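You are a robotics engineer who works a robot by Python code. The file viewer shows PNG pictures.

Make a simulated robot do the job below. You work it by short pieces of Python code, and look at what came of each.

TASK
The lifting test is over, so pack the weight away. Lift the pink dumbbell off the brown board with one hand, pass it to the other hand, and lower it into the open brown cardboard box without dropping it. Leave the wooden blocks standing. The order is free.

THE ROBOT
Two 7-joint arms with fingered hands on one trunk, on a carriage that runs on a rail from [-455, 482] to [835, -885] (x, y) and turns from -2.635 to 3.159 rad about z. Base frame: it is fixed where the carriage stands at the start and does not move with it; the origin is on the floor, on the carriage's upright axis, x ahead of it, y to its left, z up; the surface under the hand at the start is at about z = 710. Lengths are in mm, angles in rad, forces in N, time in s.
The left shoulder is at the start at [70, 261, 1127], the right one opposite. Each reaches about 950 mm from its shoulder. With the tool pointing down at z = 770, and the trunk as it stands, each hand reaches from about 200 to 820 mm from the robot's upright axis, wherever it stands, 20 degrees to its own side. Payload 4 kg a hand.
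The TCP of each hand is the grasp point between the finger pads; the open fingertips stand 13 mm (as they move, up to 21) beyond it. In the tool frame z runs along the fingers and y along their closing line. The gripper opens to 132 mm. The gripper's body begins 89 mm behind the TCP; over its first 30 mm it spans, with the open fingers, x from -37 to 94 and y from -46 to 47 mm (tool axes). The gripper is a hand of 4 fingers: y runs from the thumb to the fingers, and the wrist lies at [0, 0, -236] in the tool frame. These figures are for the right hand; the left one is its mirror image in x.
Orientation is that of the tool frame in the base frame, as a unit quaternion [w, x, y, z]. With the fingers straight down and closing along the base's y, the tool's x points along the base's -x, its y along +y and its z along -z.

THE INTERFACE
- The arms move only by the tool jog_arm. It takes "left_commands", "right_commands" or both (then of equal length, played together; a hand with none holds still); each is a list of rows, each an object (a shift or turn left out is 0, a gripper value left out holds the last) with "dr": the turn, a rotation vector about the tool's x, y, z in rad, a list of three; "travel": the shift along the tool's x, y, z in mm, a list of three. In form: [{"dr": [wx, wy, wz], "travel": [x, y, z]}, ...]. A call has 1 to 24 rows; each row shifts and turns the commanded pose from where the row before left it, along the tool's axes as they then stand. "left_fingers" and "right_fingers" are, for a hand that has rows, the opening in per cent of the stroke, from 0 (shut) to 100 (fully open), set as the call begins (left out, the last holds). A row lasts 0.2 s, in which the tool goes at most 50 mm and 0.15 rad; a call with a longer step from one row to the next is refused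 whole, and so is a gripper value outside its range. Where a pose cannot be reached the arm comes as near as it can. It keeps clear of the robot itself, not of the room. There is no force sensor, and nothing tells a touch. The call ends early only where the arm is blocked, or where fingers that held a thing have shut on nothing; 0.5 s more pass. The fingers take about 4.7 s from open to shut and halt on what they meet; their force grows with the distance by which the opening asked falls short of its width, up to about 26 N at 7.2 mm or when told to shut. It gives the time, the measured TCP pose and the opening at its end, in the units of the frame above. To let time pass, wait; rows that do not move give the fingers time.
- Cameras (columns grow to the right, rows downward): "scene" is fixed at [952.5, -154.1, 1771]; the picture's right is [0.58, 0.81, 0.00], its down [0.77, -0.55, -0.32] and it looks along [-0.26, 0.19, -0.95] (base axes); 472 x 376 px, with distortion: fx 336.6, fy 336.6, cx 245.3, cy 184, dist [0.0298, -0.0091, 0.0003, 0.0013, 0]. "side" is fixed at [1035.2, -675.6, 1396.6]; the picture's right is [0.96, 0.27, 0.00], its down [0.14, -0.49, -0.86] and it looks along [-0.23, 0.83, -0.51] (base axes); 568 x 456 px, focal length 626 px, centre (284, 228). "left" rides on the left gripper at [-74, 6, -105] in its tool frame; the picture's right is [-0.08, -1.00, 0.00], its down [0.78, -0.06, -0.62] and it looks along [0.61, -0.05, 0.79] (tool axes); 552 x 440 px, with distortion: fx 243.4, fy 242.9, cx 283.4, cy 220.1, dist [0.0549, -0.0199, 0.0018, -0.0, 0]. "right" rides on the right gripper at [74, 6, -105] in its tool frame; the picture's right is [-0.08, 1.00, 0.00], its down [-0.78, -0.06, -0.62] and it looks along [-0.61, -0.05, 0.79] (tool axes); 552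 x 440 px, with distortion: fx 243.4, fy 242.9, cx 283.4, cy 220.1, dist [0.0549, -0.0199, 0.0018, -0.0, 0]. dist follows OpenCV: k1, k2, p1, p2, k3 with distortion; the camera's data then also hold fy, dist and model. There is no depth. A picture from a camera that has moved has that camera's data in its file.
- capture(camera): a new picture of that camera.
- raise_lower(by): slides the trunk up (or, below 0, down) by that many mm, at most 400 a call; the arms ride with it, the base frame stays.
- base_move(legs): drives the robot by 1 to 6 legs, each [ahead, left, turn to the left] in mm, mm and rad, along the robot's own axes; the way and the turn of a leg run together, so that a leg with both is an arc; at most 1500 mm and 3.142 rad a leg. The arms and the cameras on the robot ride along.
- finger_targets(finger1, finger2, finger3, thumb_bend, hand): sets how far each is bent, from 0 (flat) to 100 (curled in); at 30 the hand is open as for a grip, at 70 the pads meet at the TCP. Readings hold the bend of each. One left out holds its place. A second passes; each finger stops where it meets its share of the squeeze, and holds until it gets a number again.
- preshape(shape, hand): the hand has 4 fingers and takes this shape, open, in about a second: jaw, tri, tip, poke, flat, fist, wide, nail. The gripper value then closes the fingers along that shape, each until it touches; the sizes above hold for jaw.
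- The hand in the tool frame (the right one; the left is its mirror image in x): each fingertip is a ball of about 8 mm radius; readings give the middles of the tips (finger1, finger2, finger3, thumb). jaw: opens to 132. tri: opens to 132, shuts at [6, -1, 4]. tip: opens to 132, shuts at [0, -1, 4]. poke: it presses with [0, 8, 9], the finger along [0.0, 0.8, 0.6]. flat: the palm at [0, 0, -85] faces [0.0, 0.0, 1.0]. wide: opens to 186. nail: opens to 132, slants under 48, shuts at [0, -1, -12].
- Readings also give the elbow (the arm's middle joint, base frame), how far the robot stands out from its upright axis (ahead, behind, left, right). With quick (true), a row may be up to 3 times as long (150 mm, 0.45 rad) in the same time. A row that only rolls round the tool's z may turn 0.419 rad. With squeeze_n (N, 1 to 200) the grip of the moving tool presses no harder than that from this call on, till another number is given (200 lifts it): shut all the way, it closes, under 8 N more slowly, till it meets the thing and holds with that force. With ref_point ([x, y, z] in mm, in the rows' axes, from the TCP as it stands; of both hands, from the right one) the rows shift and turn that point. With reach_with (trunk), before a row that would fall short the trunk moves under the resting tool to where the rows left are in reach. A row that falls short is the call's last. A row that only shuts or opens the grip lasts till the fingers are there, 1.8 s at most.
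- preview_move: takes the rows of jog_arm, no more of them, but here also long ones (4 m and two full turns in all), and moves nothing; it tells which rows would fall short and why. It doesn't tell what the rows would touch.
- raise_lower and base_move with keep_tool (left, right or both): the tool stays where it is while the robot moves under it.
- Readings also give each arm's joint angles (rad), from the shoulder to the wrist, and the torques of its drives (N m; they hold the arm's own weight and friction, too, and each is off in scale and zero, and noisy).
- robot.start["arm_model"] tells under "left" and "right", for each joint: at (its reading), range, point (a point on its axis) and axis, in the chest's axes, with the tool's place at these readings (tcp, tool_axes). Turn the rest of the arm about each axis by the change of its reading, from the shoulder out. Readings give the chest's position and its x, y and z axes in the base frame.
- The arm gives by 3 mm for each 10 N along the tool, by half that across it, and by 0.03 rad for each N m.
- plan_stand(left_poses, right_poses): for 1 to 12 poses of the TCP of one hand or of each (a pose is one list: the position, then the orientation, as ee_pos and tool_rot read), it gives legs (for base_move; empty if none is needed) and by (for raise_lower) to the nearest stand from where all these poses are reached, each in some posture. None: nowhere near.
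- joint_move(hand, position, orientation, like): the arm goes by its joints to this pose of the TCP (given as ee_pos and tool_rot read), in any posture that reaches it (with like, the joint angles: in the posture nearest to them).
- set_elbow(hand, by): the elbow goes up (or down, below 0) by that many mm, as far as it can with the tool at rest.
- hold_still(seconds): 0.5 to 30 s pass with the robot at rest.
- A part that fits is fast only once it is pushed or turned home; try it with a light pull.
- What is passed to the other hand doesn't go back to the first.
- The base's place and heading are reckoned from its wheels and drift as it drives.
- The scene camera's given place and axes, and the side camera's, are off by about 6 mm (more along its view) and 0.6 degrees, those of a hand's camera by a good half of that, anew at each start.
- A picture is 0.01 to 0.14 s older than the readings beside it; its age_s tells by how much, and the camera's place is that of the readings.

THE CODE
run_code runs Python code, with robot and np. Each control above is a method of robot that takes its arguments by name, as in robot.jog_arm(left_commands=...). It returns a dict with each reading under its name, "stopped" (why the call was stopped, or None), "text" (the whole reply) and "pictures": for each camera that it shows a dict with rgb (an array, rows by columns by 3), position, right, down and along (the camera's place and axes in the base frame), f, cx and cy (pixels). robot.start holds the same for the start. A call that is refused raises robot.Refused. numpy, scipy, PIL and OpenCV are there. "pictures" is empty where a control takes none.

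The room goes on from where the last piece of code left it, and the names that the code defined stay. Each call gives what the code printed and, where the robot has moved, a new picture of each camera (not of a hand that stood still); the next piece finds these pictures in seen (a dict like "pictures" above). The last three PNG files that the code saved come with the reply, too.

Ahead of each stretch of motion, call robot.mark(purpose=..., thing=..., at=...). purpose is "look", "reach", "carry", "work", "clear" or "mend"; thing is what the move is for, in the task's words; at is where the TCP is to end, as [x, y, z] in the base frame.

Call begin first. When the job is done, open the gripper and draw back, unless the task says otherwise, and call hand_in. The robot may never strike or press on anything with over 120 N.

Request:
begin()

```text
The code runs in /workdir/runs/start0.
time_s: 0.0
left_ee_pos: [450.5, 178.8, 1103.2]
left_tool_rot: [0.0, 0.0, 1.0, 0.0]
left_grip_width: 131.8
left_shape: jaw
left_bend: [30.0, 30.0, 30.0, 30.0]
left_fingertips: [[-22.8, 74.5, 4.5], [0.1, 73.5, 5.1], [22.1, 74.2, 6.0], [0.4, -75.5, 3.5]]
left_joint angles: [-0.555, 2.56, 0.792, 1.833, -0.805, 1.349, -0.745]
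left_joint torques: [15.38, 3.94, 6.0, -5.6, 0.7, -0.1, -0.01]
left_elbow: [256.8, 449.2, 1392.0]
right_ee_pos: [657.2, -215.1, 973.5]
right_tool_rot: [0.0, 0.0, 1.0, -0.001]
right_grip_width: 132.0
right_shape: jaw
right_bend: [30.0, 30.0, 30.0, 30.0]
right_fingertips: [[23.1, 74.8, 5.1], [0.5, 75.2, 5.2], [-22.8, 74.0, 4.0], [-0.8, -75.2, 3.6]]
right_joint angles: [1.602, 0.532, -1.372, 1.126, -1.639, 1.777, 2.161]
right_joint torques: [34.09, 0.0, 8.09, -0.69, 0.71, -0.38, -0.06]
right_elbow: [406.5, -425.0, 1144.9]
trunk travel left (down, up): [-605.0, 335.0]
robot x, y, heading: [0.7, 0.3, -0.002]
stands out: [1068.0, 688.0, 718.0, 1122.0]
chest position: [-0.3, 0.4, 1127.6]
chest axes: [[1.0, 0.0, 0.0], [0.0, 1.0, 0.0], [0.0, 0.0, 1.0]]
at 0 s; pictures: scene, right, left, side
```

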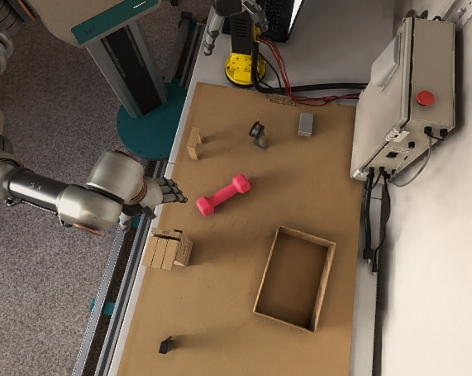

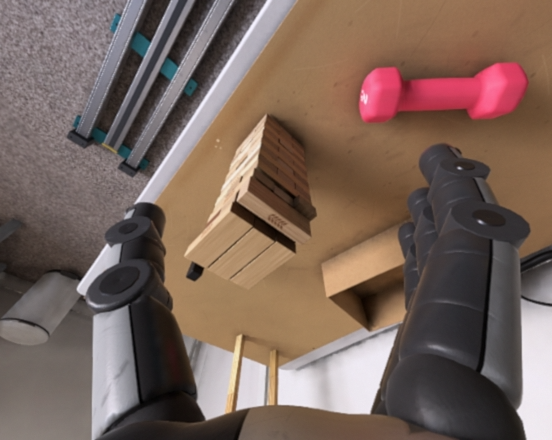

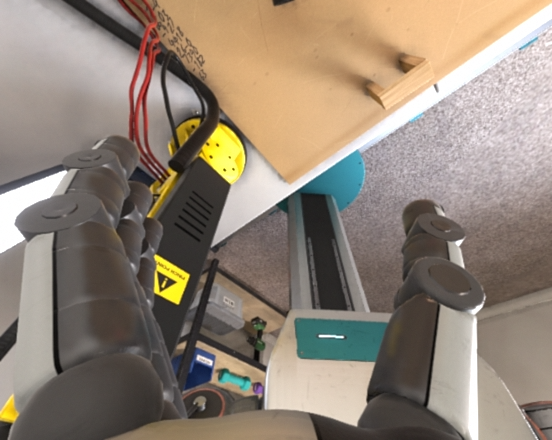

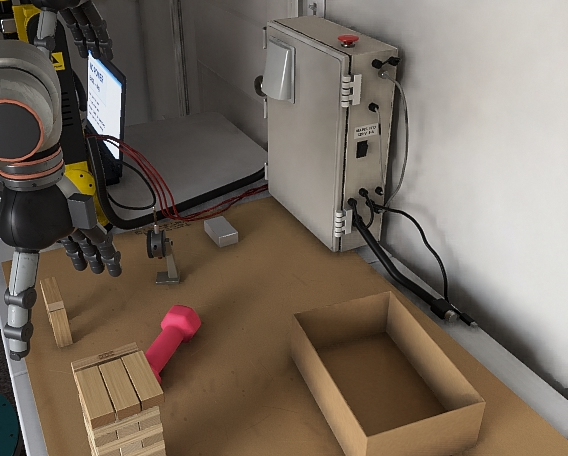

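```python
import json, cv2
from PIL import Image
s=robot.start
print(s.keys())
for k,v in s.items():
    if k not in('pictures','text'): print(k, v)
for c,p in s['pictures'].items():
    print(c,{k:v for k,v in p.items() if k!='rgb'})
def up(rgb,name,box=None,k=3):
    im=Image.fromarray(rgb)
    if box: im=im.crop(box)
    im=im.resize((im.width*k,im.height*k),Image.BICUBIC); im.save(name)
P=s['pictures']
up(P['scene']['rgb'],'a.png');up(P['side']['rgb'],'b.png');up(P['right']['rgb'],'c.png')
```

```text
dict_keys(['stopped', 'text', 'time_s', 'left_ee_pos', 'left_tool_rot', 'left_grip_width', 'left_shape', 'left_bend', 'left_fingertips', 'left_joint angles', 'left_joint torques', 'left_elbow', 'right_ee_pos', 'right_tool_rot', 'right_grip_width', 'right_shape', 'right_bend', 'right_fingertips', 'right_joint angles', 'right_joint torques', 'right_elbow', 'trunk travel left (down, up)', 'robot x, y, heading', 'stands out', 'chest position', 'chest axes', 'pictures', 'arm_model'])
stopped None
time_s 0.0
left_ee_pos [450.5, 178.8, 1103.2]
left_tool_rot [0.0, 0.0, 1.0, 0.0]
left_grip_width 131.8
left_shape jaw
left_bend [30.0, 30.0, 30.0, 30.0]
left_fingertips [[-22.8, 74.5, 4.5], [0.1, 73.5, 5.1], [22.1, 74.2, 6.0], [0.4, -75.5, 3.5]]
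left_joint angles [-0.555, 2.56, 0.792, 1.833, -0.805, 1.349, -0.745]
left_joint torques [15.38, 3.94, 6.0, -5.6, 0.7, -0.1, -0.01]
left_elbow [256.8, 449.2, 1392.0]
right_ee_pos [657.2, -215.1, 973.5]
right_tool_rot [0.0, 0.0, 1.0, -0.001]
right_grip_width 132.0
right_shape jaw
right_bend [30.0, 30.0, 30.0, 30.0]
right_fingertips [[23.1, 74.8, 5.1], [0.5, 75.2, 5.2], [-22.8, 74.0, 4.0], [-0.8, -75.2, 3.6]]
right_joint angles [1.602, 0.532, -1.372, 1.126, -1.639, 1.777, 2.161]
right_joint torques [34.09, 0.0, 8.09, -0.69, 0.71, -0.38, -0.06]
right_elbow [406.5, -425.0, 1144.9]
trunk travel left (down, up) [-605.0, 335.0]
robot x, y, heading [0.7, 0.3, -0.002]
stands out [1068.0, 688.0, 718.0, 1122.0]
chest position [-0.3, 0.4, 1127.6]
chest axes [[1.0, 0.0, 0.0], [0.0, 1.0, 0.0], [0.0, 0.0, 1.0]]
arm_model {'left': {'at': [-0.55501, 2.56005, 0.79255, 1.8319, -0.8046, 1.34949, -0.7456], 'range': [[-1.15192, 2.96706], [-0.40143, 2.56563], [-2.56563, 2.56563], [0.03491, 2.51327], [-2.86234, 2.86234], [-2.00713, 2.00713], [-3.00197, 3.00197]], 'point': [[70.0, 187.9, 0.0], [70.0, 261.0, 0.0], [119.2, 322.4, 79.4], [259.2, 447.1, 263.4], [349.0, 383.1, 261.4], [450.2, 178.1, 212.1], [450.2, 178.1, 157.1]], 'axis': [[0.0, -1.0, 0.0], [0.8499, 0.0, -0.527], [-0.4403, -0.5494, -0.7102], [0.4021, 0.5866, -0.703], [-0.6619, 0.7167, 0.2194], [0.7346, 0.6785, 0.0], [-0.0001, 0.0001, 1.0]], 'slides': [False, False, False, False, False, False, False], 'tcp': [450.2, 178.1, -24.2], 'tool_axes': [[-1.0, -0.0001, -0.0001], [-0.0001, 1.0, -0.0001], [0.0001, -0.0001, -1.0]]}, 'right': {'at': [1.60221, 0.53145, -1.37148, 1.12574, -1.63974, 1.7764, 2.16037], 'range': [[-1.15192, 2.96706], [-0.40143, 2.56563], [-2.56563, 2.56563], [0.03491, 2.51327], [-2.86234, 2.86234], [-2.00713, 2.00713],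 [-3.00197, 3.00197]], 'point': [[70.0, -187.9, 0.0], [70.0, -261.0, 0.0], [166.3, -317.7, 3.0], [406.4, -423.4, 16.8], [510.2, -391.6, 36.3], [656.9, -215.4, 82.2], [656.9, -215.4, 27.2]], 'axis': [[0.0, -1.0, 0.0], [0.0314, 0.0, -0.9995], [0.8616, -0.5068, 0.0271], [-0.1311, -0.1706, 0.9766], [0.8135, 0.5445, 0.2043], [-0.5563, 0.831, 0.0], [0.0002, 0.0002, -1.0]], 'slides': [False, False, False, False, False, False, False], 'tcp': [657.0, -215.4, -154.2], 'tool_axes': [[-1.0, -0.0002, -0.0002], [-0.0002, 1.0, 0.0002], [0.0002, 0.0002, -1.0]]}}
scene {'position': array([ 952.5, -154.1, 1771. ]), 'right': array([0.5847, 0.8112, 0.    ]), 'down': array([ 0.7691, -0.5544, -0.3181]), 'along': array([-0.258 ,  0.186 , -0.9481]), 'f': 336.6, 'cx': 245.3, 'cy': 184.0, 'fy': 336.6, 'dist': array([ 0.0298, -0.0091,  0.0003,  0.0013,  0.    ]), 'model': 'radial', 'age_s': 0.095}
right {'position': array([ 582.1, -208.3, 1077.8]), 'right': array([7.640e-02, 9.971e-01, 5.000e-04]), 'down': array([ 0.7845, -0.0605,  0.6172]), 'along': array([ 0.6154, -0.0467, -0.7868]), 'f': 243.4, 'cx': 283.4, 'cy': 220.1, 'fy': 242.9, 'dist': array([ 0.0549, -0.0199,  0.0018, -0.    ,  0.    ]), 'model': 'radial', 'age_s': 0.038}
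left {'position': array([ 522.8,  183.8, 1208.1]), 'right': array([ 7.74e-02, -9.97e-01, -7.00e-04]), 'down': array([-0.7853, -0.0613,  0.616 ]), 'along': array([-0.6142, -0.0471, -0.7878]), 'f': 243.4, 'cx': 283.4, 'cy': 220.1, 'fy': 242.9, 'dist': array([ 0.0549, -0.0199,  0.0018, -0.    ,  0.    ]), 'model': 'radial', 'age_s': 0.046}
side {'position': array([1035.2, -675.6, 1396.6]), 'right': array([0.9631, 0.2692, 0.    ]), 'down': array([ 0.1383, -0.4948, -0.8579]), 'along': array([-0.2309,  0.8263, -0.5138]), 'f': 626.4, 'cx': 284.0, 'cy': 228.0, 'age_s': 0.084}
at 0 s; pictures: a.png, b.png, c.png
```

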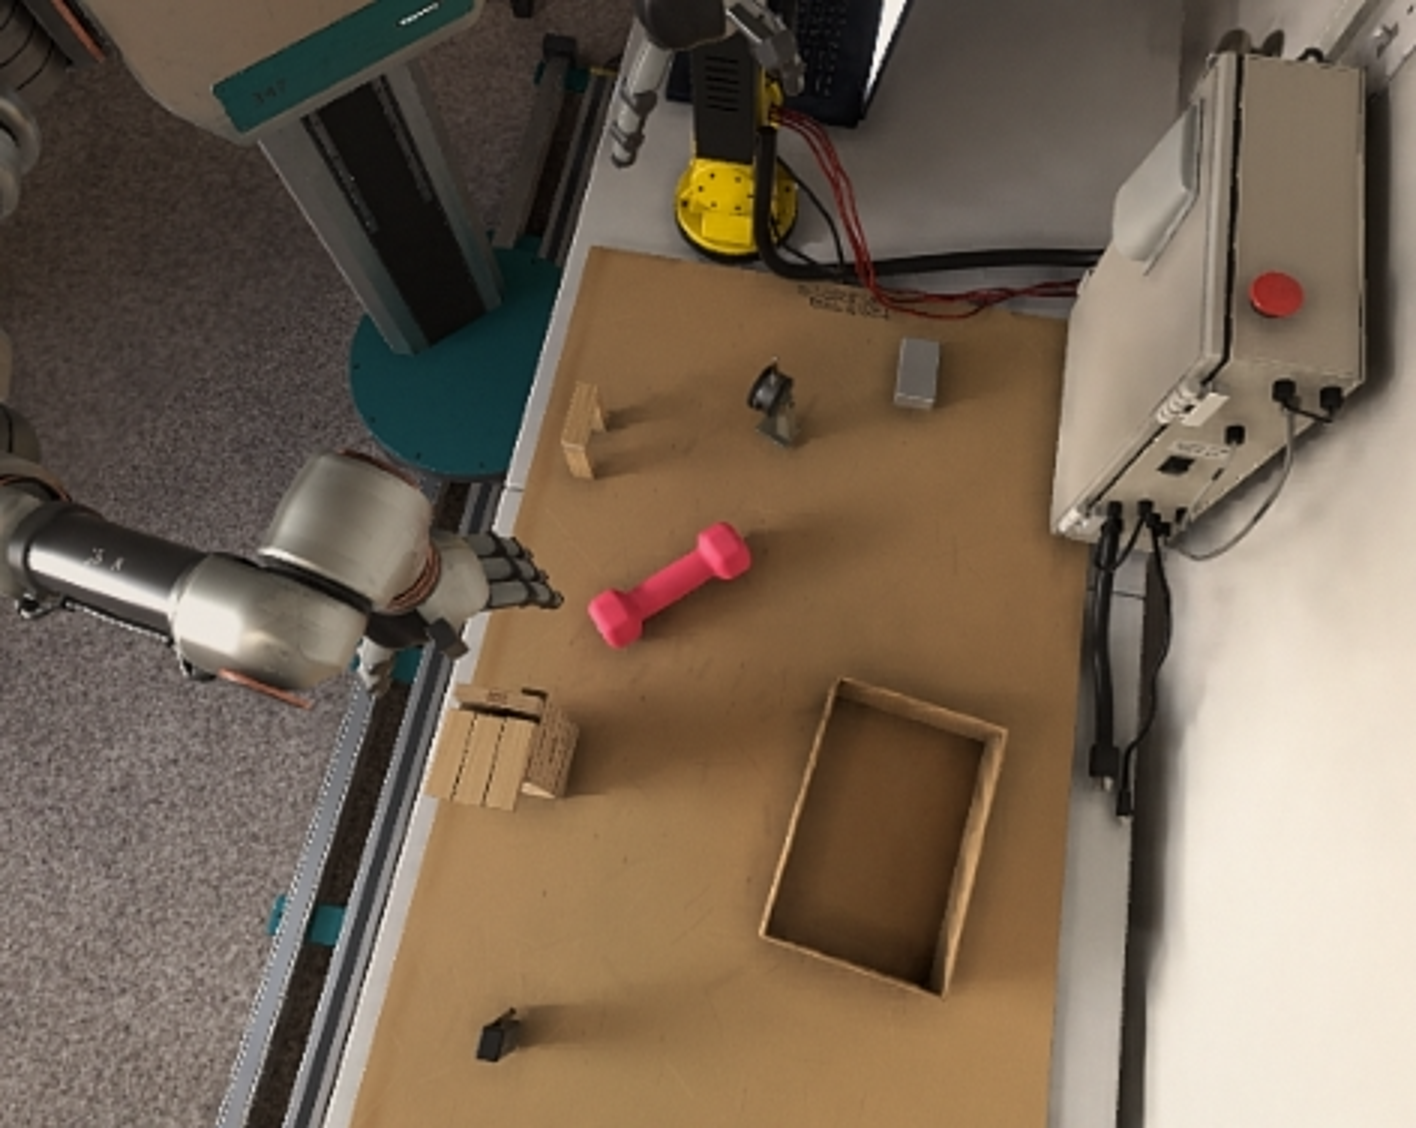

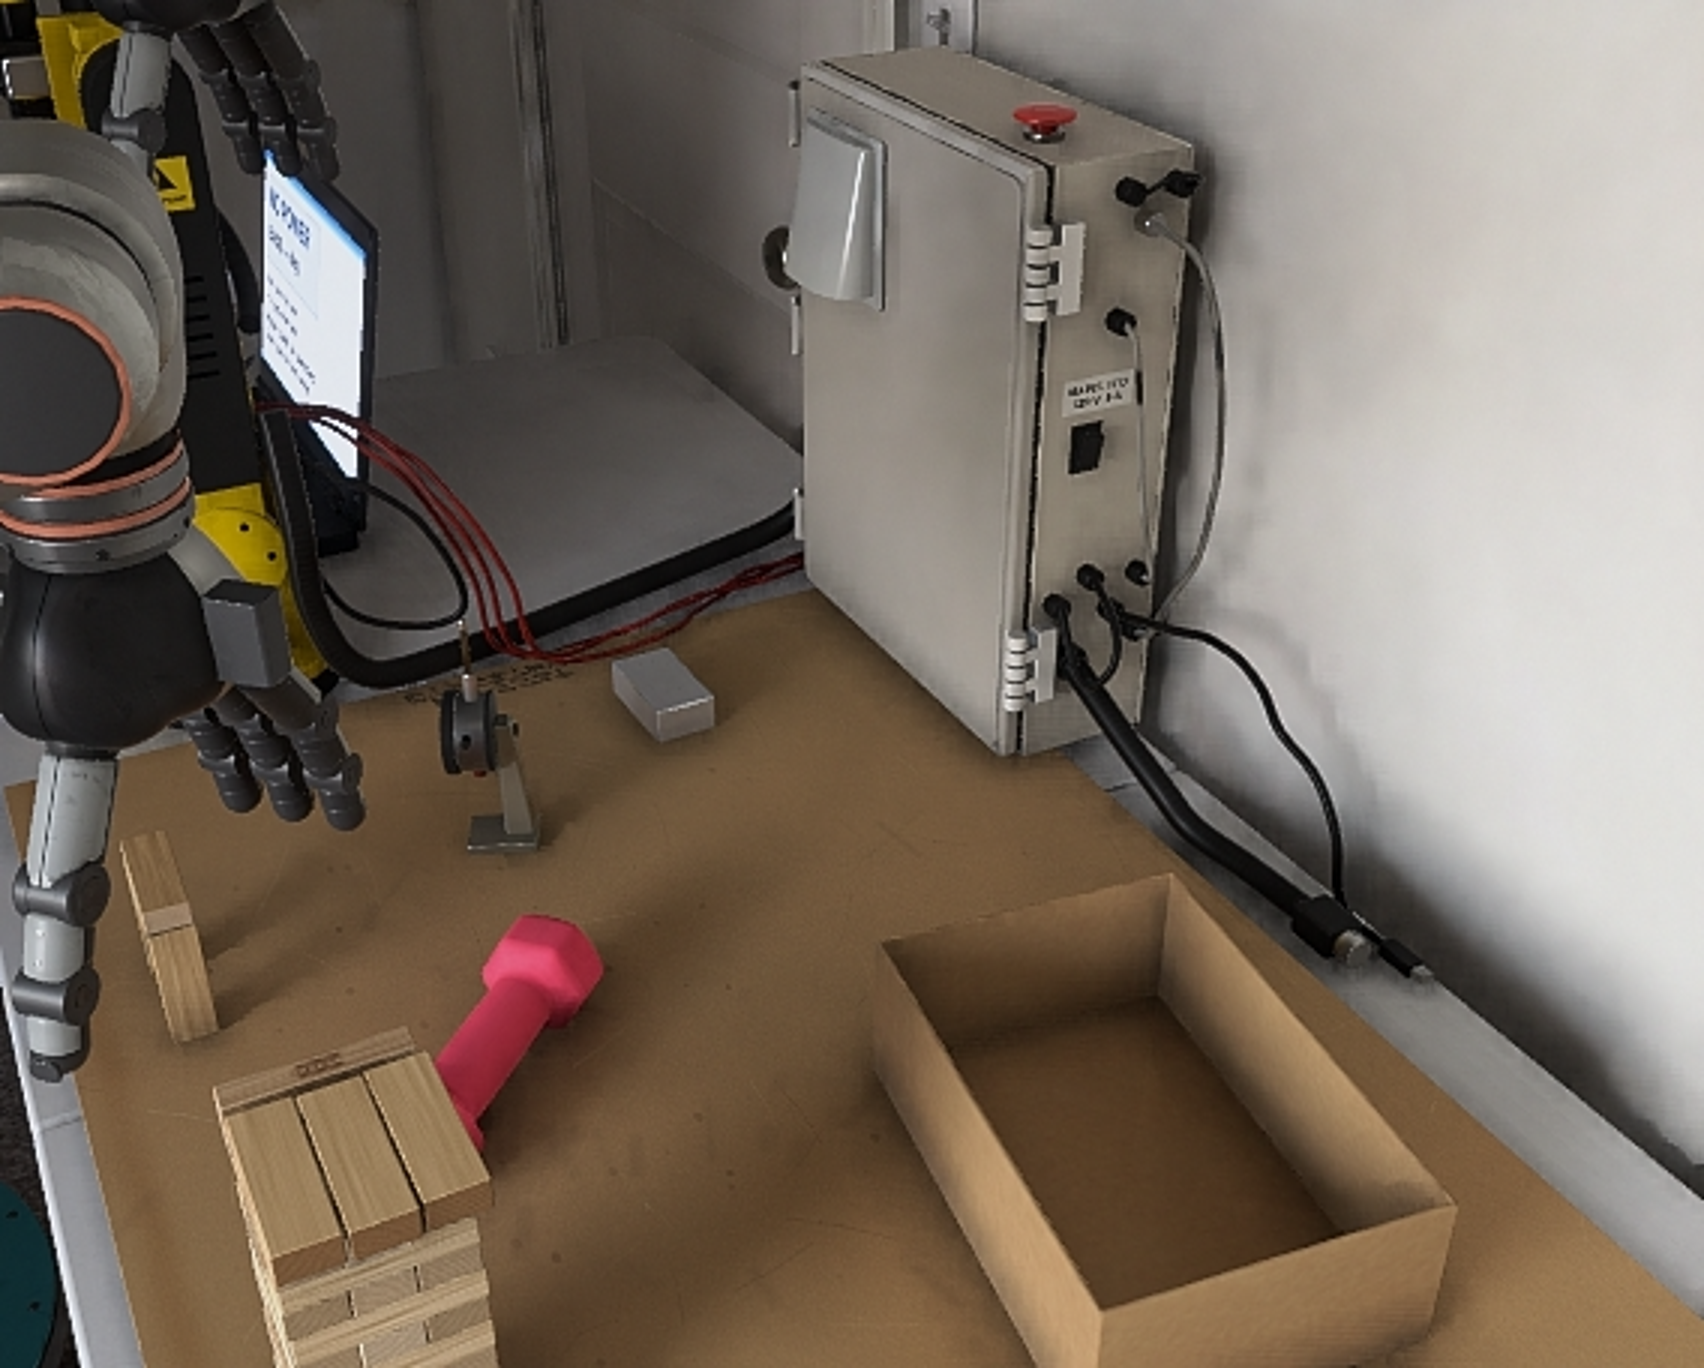

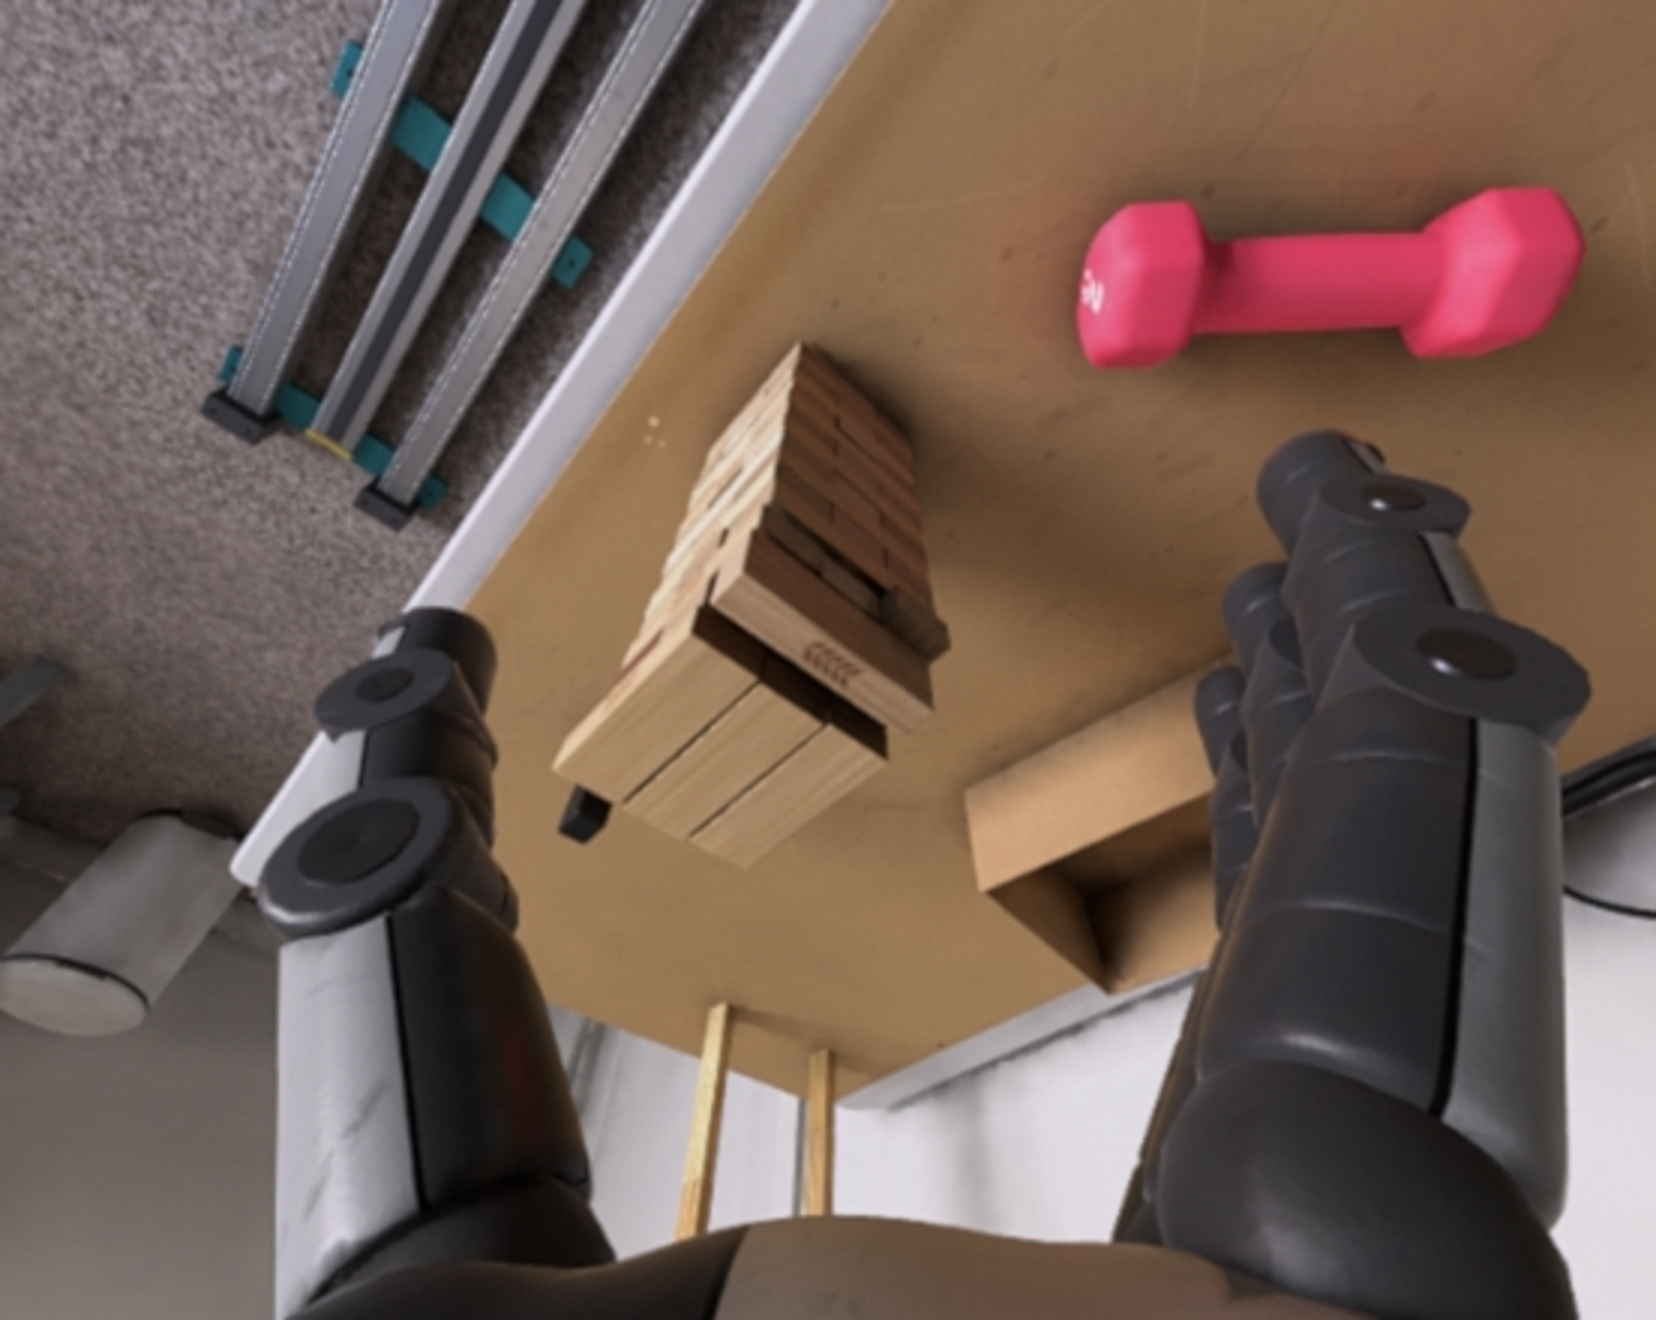

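```python
from scipy.spatial.transform import Rotation as Rot
def K(p):
    return np.array([[p['f'],0,p['cx']],[0,p.get('fy',p['f']),p['cy']],[0,0,1.]]), np.array(p.get('dist',np.zeros(5)),float)
def Rc(p): return np.array([p['right'],p['down'],p['along']],float)
def ray(p,uv):
    k,d=K(p)
    n=cv2.undistortPoints(np.array([[uv]],float),k,d)[0,0]
    v=Rc(p).T@np.array([n[0],n[1],1]); return np.array(p['position'],float),v/np.linalg.norm(v)
def onz(p,uv,z):
    o,v=ray(p,uv); return o+v*(z-o[2])/v[2]
def proj(p,X):
    X=np.atleast_2d(X).astype(float); k,d=K(p)
    Y=(X-p['position'])@Rc(p).T
    return cv2.projectPoints(Y,np.zeros(3),np.zeros(3),k,d)[0][:,0]
def tri(*obs):
    A=np.zeros((3,3));b=np.zeros(3);rs=[ray(p,uv) for p,uv in obs]
    for o,v in rs:
        M=np.eye(3)-np.outer(v,v);A+=M;b+=M@o
    X=np.linalg.solve(A,b)
    return X.round(1),[round(float(np.linalg.norm(np.cross(X-o,v))),1) for o,v in rs]
def u3(x,y,k=3): return ((x+.5)/k-.5,(y+.5)/k-.5)
sc,sd,rt,lf=P['scene'],P['side'],P['right'],P['left']
print('box rim')
for a,b in [((841,679),(880,942)),((1006,732),(1171,873)),((944,996),(1456,1208)),((761,935),(1101,1312))]:
    print(tri((sc,u3(*a)),(sd,u3(*b))))
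print('box floor',tri((sc,u3(985,741)),(sd,u3(1160,995))))
print('tower top')
for a,b,c in [((446,709),(224,1115),(694,632)),((535,722),(428,1052),(886,757)),((514,810),(491,1181),(745,866)),((426,793),(273,1262),(555,768))]:
    print(tri((sc,u3(*a)),(sd,u3(*b)),(rt,u3(*c))))
print('board corner',tri((sc,u3(592,246)),(sd,u3(5,787)),(lf,(289,183))))
print('heads',tri((sc,u3(724,550)),(sd,u3(543,970)),(rt,u3(1495,272))),tri((sc,u3(615,619)),(rt,u3(1142,285))))
print('dial',tri((sc,u3(775,360)),(sd,u3(463,622))),tri((sc,u3(768,390)),(sd,u3(468,730))))
print('arch',tri((sc,u3(572,444)),(sd,u3(168,910))),tri((sc,u3(587,384)),(sd,u3(143,835))))
print('estop',tri((sc,u3(1276,293)),(sd,u3(1045,115))))
print('cab',tri((sc,u3(1055,533)),(sd,u3(1003,755))),tri((sc,u3(1215,365)),(sd,u3(1040,175))),tri((sc,u3(1222,55)),(sd,u3(806,65))))
up(sc['rgb'],'a.png',(185,160,265,230),12);up(rt['rgb'],'b.png',(345,45,545,140),8);up(lf['rgb'],'c.png')
```

```text
box rim
(array([850.7,  42. , 802.9]), [1.9, 1.9])
(array([983. , 138. , 803.6]), [1.3, 1.3])
(array([1128.5,  -55.7,  794.6]), [0.0, 0.0])
(array([ 993. , -157.5,  801.8]), [0.7, 0.7])
box floor (array([982.1, 140.3, 718.5]), [0.6, 0.6])
tower top
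(array([ 690.2, -262.1,  924.2]), [4.7, 1.7, 4.7])
(array([ 742.5, -210.9,  922. ]), [1.8, 1.0, 1.3])
(array([ 792.8, -262.8,  921.2]), [2.0, 1.4, 1.5])
(array([ 739.6, -313.7,  920.6]), [2.0, 1.6, 2.4])
board corner (array([241.7, 145.1, 715.7]), [4.7, 4.0, 7.0])
heads (array([663.3,  38. , 748.4]), [0.7, 1.4, 2.0]) (array([657.2, -97.5, 746.7]), [2.0, 2.0])
dial (array([566. , 171.7, 874.4]), [0.4, 0.4]) (array([559.9, 171.2, 800.7]), [1.3, 1.3])
arch (array([492. , -34. , 805.3]), [0.7, 0.7]) (array([444.3,  16.6, 808.4]), [1.0, 1.0])
estop (array([ 844.9,  411.8, 1121.9]), [1.3, 1.3])
cab (array([852. , 348.2, 723. ]), [0.6, 0.6]) (array([ 857.6,  346.2, 1105.9]), [1.0, 1.0]) (array([ 658.7,  546.6, 1109.9]), [2.6, 2.6])
at 0 s; pictures: a.png, b.png, c.png
```

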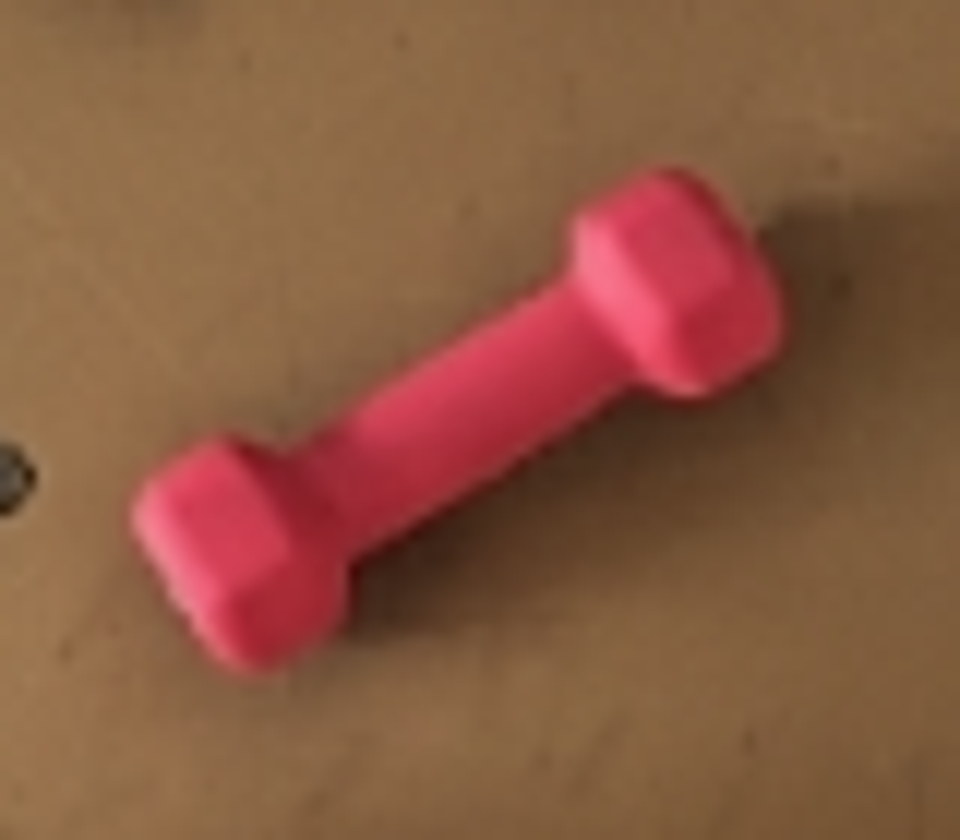

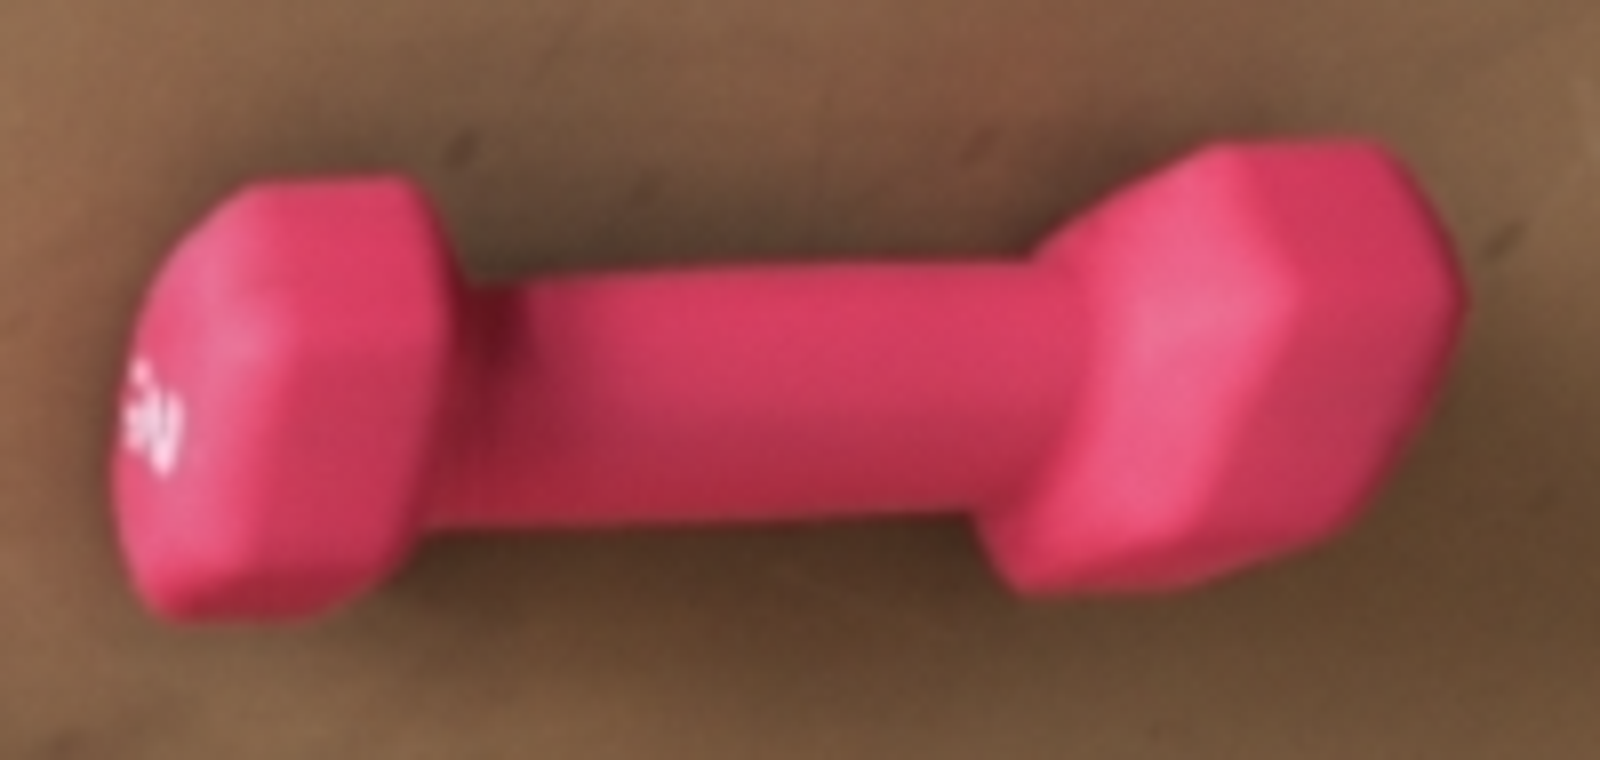

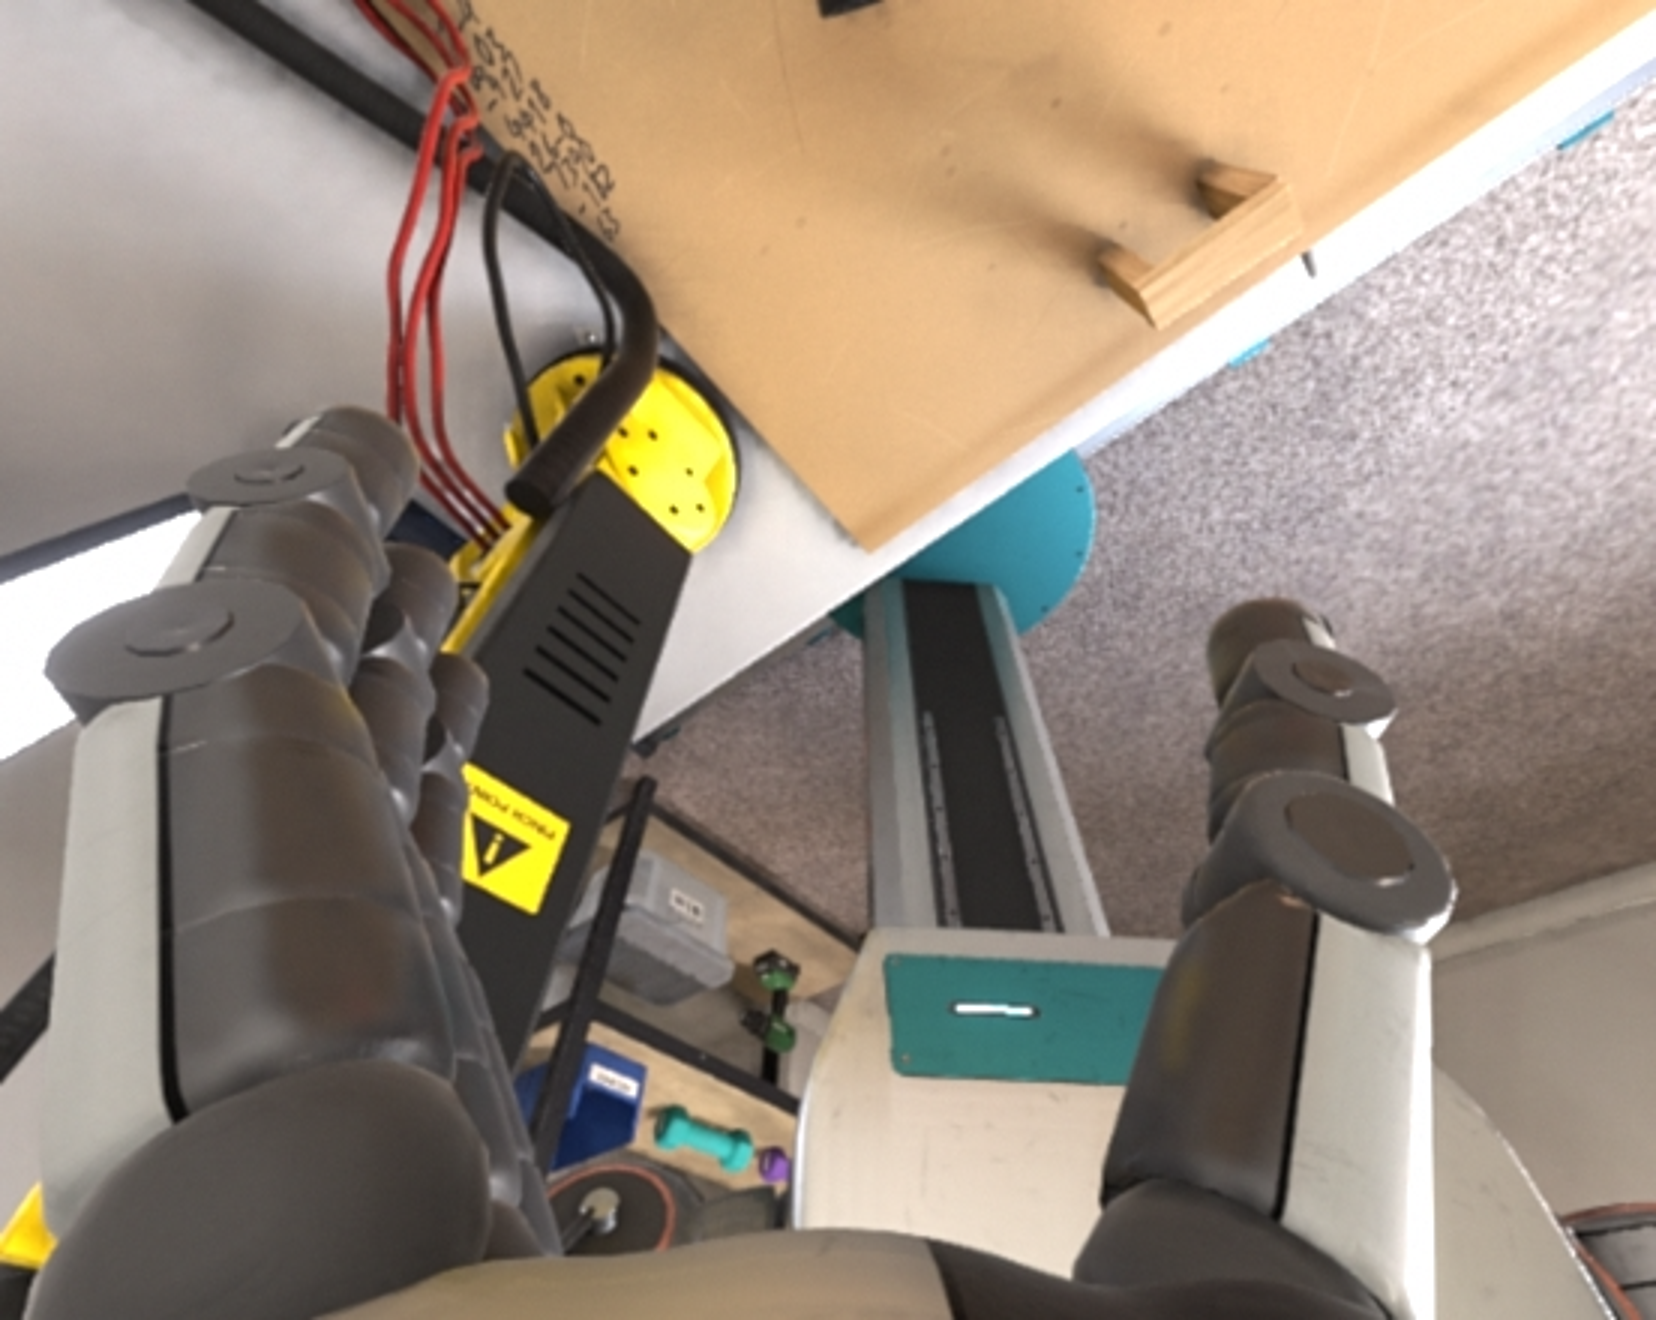

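```python
print('yellow base',tri((sc,u3(735,205)),(lf,u3(625,460))))
print('label',tri((sd,u3(172,183)),(lf,u3(497,848))))
print('vents',tri((sc,u3(722,85)),(lf,u3(582,648)),(sd,u3(195,325))))
print('yellow top',tri((sd,u3(75,50)),(lf,u3(15,1235))))
print('laptop top',tri((sd,u3(378,228)),(lf,u3(190,495))))
from scipy.optimize import least_squares
from scipy.spatial import ConvexHull
def pinkness(rgb):
    r=rgb.astype(float); return (r[...,0]-r[...,1])/(r[...,0]+r[...,1]+10)
def contour(p,thr=0.36,k=4):
    m=cv2.resize(pinkness(p['rgb']).astype(np.float32),None,fx=k,fy=k,interpolation=cv2.INTER_CUBIC)>thr
    cs,_=cv2.findContours(m.astype(np.uint8),cv2.RETR_EXTERNAL,cv2.CHAIN_APPROX_NONE)
    c=max(cs,key=cv2.contourArea)[:,0].astype(float); return (c+.5)/k-.5
def parts(C,ax,roll,sh):
    rh,s0,s1,s2,s3,Rr,re=sh
    ax=ax/np.linalg.norm(ax); e1=np.cross(ax,[0,0,1.]);e1/=np.linalg.norm(e1);e2=np.cross(e1,ax)
    def ring(s,r,n): 
        a=np.arange(n)*2*np.pi/n+roll; return C+s*ax+r*(np.outer(np.cos(a),e1)+np.outer(np.sin(a),e2))
    out=[np.vstack([ring(-s1,rh,24),ring(s1,rh,24)])]
    for g in(-1,1): out.append(np.vstack([ring(g*s0,rh,12),ring(g*s1,Rr,6),ring(g*s2,Rr,6),ring(g*s3,re,12)]))
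    return out
def hulls(p,pts):
    H=[]
    for q in pts:
        uv=proj(p,q); H.append(uv[ConvexHull(uv).vertices])
    return H
def sdist(H,c):
    D=[]
    for h in H:
        eq=ConvexHull(h).equations; D.append((c@eq[:,:2].T+eq[:,2]).max(1))
    return np.min(D,0)
cs={'scene':contour(sc)[::3],'right':contour(rt)[::6],'side':contour(sd)[::4]}
cs['side']=cs['side'][cs['side'][:,1]<350]
def res(x):
    pts=parts(x[:3],np.array([np.cos(x[3]),np.sin(x[3]),0]),0,x[4:11]); r=[]
    for i,(n,c) in enumerate(cs.items()):
        r.append(sdist(hulls(P[n],pts),c+x[11+2*i:13+2*i]))
    r.append(x[11:]/np.array([4,4,2.5,2.5,7,7])*2)
    return np.concatenate(r)
x0=np.r_[660,-30,745,1.53,16,42,55,80,90,30,15,np.zeros(6)]
f=least_squares(res,x0,loss='soft_l1',diff_step=None,x_scale=np.r_[1,1,1,.01,np.ones(13)])
print(f.x.round(2),np.std(f.fun)); DB=f.x.copy()
def overlay(p,pts,name,box=None,k=4,extra=None):
    im=cv2.resize(p['rgb'],None,fx=k,fy=k,interpolation=cv2.INTER_CUBIC)
    for h in hulls(p,pts): cv2.polylines(im,[((h+.5)*k-.5).round().astype(np.int32)],True,(0,255,0),1)
    if extra is not None:
        for uv in proj(p,extra): cv2.circle(im,tuple(int(v) for v in ((uv+.5)*k-.5).round()),4,(0,255,255),-1)
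    im=Image.fromarray(im)
    if box: im=im.crop([b*k for b in box])
    im.save(name)
pts=parts(DB[:3],np.array([np.cos(DB[3]),np.sin(DB[3]),0]),0,DB[4:11])
overlay(rt,pts,'a.png',(345,45,545,140),8)
up(sd['rgb'],'b.png',(0,0,160,370),4)
up(sc['rgb'],'c.png',(170,0,330,110),8)
```

```text
yellow base (array([304.9, 318.1, 725.5]), [6.9, 6.9])
label (array([ 362. ,  262.8, 1087.1]), [1.1, 1.1])
vents (array([357.3, 263.8, 999.3]), [5.3, 3.7, 1.9])
yellow top (array([ 159.3,  466.6, 1112.2]), [5.5, 5.5])
laptop top (array([ 439.8,  337.7, 1043.5]), [8.3, 8.3])
[ 6.6599e+02 -2.0330e+01  7.3247e+02  1.5200e+00  1.8070e+01  5.1260e+01
  5.5140e+01  8.2090e+01  8.7900e+01  3.1340e+01  7.4800e+00  2.8700e+00
  8.2000e-01  2.3000e-01  5.3000e-01  6.9800e+00  2.8600e+00] 1.54819387389196
at 0 s; pictures: a.png, b.png, c.png
```

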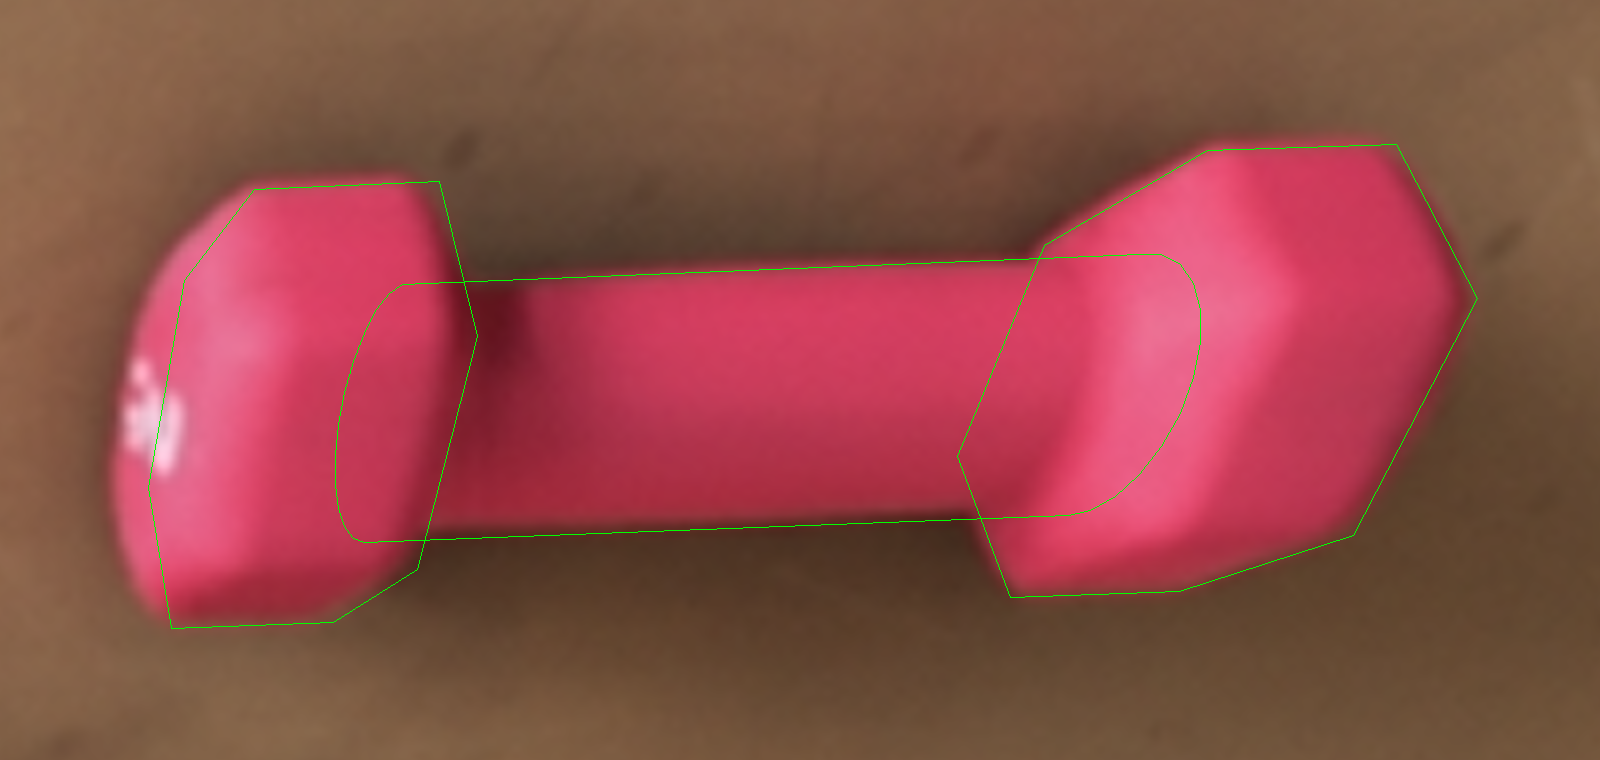

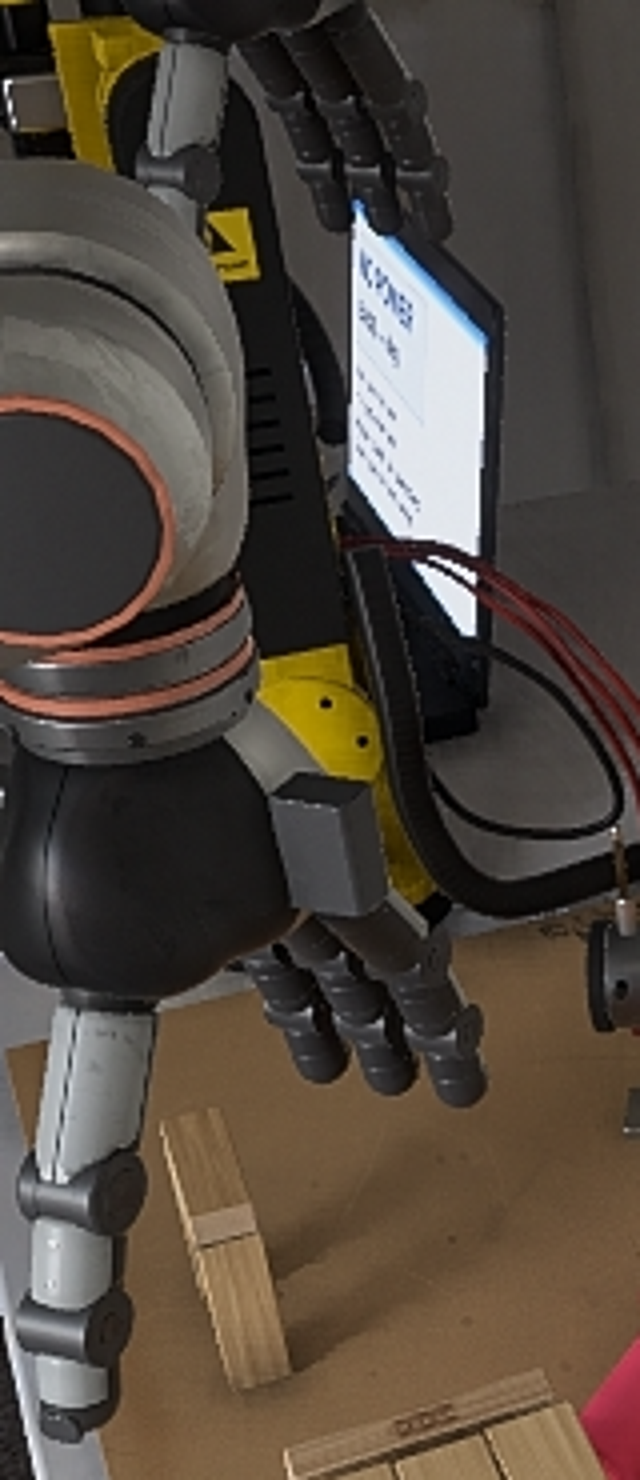

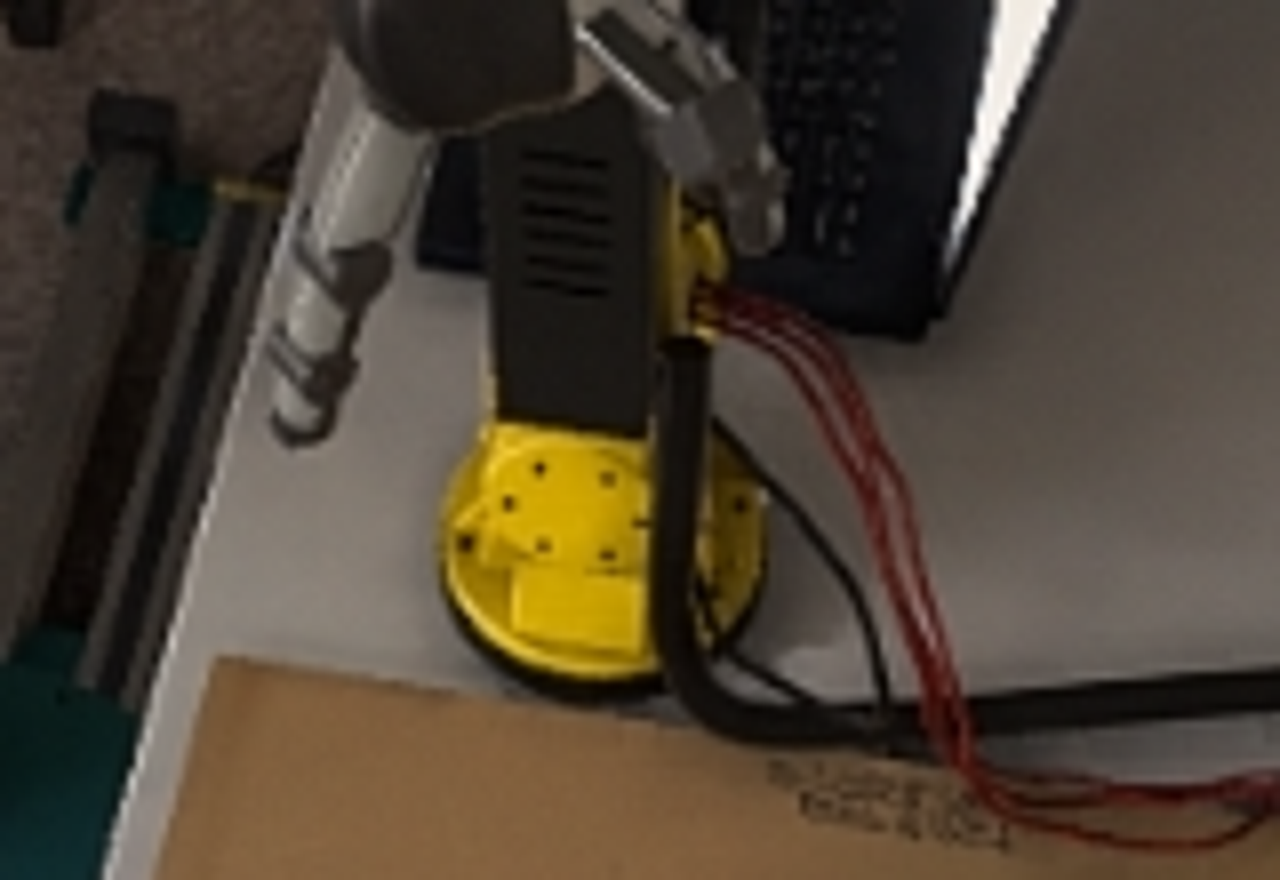

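```python
def pinkness(rgb):
    r=rgb.astype(float); return (r[...,0]-2*r[...,1]+r[...,2])/(r.sum(-1)+30)
for n in('scene','right','side'):
    pk=pinkness(P[n]['rgb']); print(n,[round(pk[v,u],2) for u,v in {'scene':[(223,195),(235,202),(242,186)],'right':[(440,93),(440,120),(500,90)],'side':[(168,345),(190,345),(183,320)]}[n]])
cs={'scene':contour(sc,.14)[::3],'right':contour(rt,.15)[::6],'side':contour(sd,.15)[::4]}
cs['side']=cs['side'][cs['side'][:,1]<350]
f=least_squares(res,x0,loss='soft_l1',f_scale=.5,x_scale=np.r_[1,1,1,.01,np.ones(13)])
np.set_printoptions(suppress=True,linewidth=160)
print(f.x.round(2),np.std(f.fun)); DB=f.x.copy()
pts=parts(DB[:3],np.array([np.cos(DB[3]),np.sin(DB[3]),0]),0,DB[4:11])
overlay(rt,pts,'a.png',(345,45,545,140),8)
overlay(sc,pts,'b.png',(185,160,265,230),12)
AM=s['arm_model']
def fk(hand,q):
    m=AM[hand];R=np.eye(3);t=np.zeros(3);pts=[];axs=[]
    for i in range(7):
        p=np.array(m['point'][i]);a=np.array(m['axis'][i]);a=a/np.linalg.norm(a)
        pts.append(R@p+t);axs.append(R@a)
        Ri=Rot.from_rotvec(a*(q[i]-m['at'][i])).as_matrix()
        t=t+R@(p-Ri@p);R=R@Ri
    return R@np.array(m['tcp'])+t,R@np.array(m['tool_axes']).T,np.array(pts),np.array(axs)
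def q2R(q): return Rot.from_quat([q[1],q[2],q[3],q[0]]).as_matrix()
def R2q(R):
    q=Rot.from_matrix(R).as_quat(); return [float(q[3]),float(q[0]),float(q[1]),float(q[2])]
def Rz(a): return Rot.from_rotvec([0,0,a]).as_matrix()
def Rx(a): return Rot.from_rotvec([a,0,0]).as_matrix()
def Ry(a): return Rot.from_rotvec([0,a,0]).as_matrix()
D0=np.diag([-1.,1,-1])
def pose(p,R): return [float(v) for v in p]+R2q(R)
h=0.757
Lp=[pose([662,-3,745],Rz(1.52)@D0),pose([660,0,1100],Rz(h)@Rx(-1.2)@D0)]
Rp=[pose([630,-30,1100],Rz(h)@Rx(1.2)@D0),pose([1001,-25,745],Rz(2.2)@D0)]
print(robot.plan_stand(left_poses=Lp,right_poses=Rp))
```

```text
scene [np.float64(0.44), np.float64(0.04), np.float64(0.5)]
right [np.float64(0.45), np.float64(0.04), np.float64(0.4)]
side [np.float64(0.47), np.float64(0.05), np.float64(0.41)]
[670.44 -25.08 741.     1.52  18.94  45.07  55.12  80.99  89.27  32.52  22.89   3.28   1.75  -0.21   6.3    8.3    0.98] 0.4406900859066305
{'stopped': None, 'text': 'legs: [[291.0, -308.5, 0.0], [0.0, 0.0, 1.047]]\nby: -100.0', 'legs': [[291.0, -308.5, 0.0], [0.0, 0.0, 1.047]], 'by': -100.0, 'pictures': {}}
at 0 s; pictures: scene, side, a.png, b.png
```

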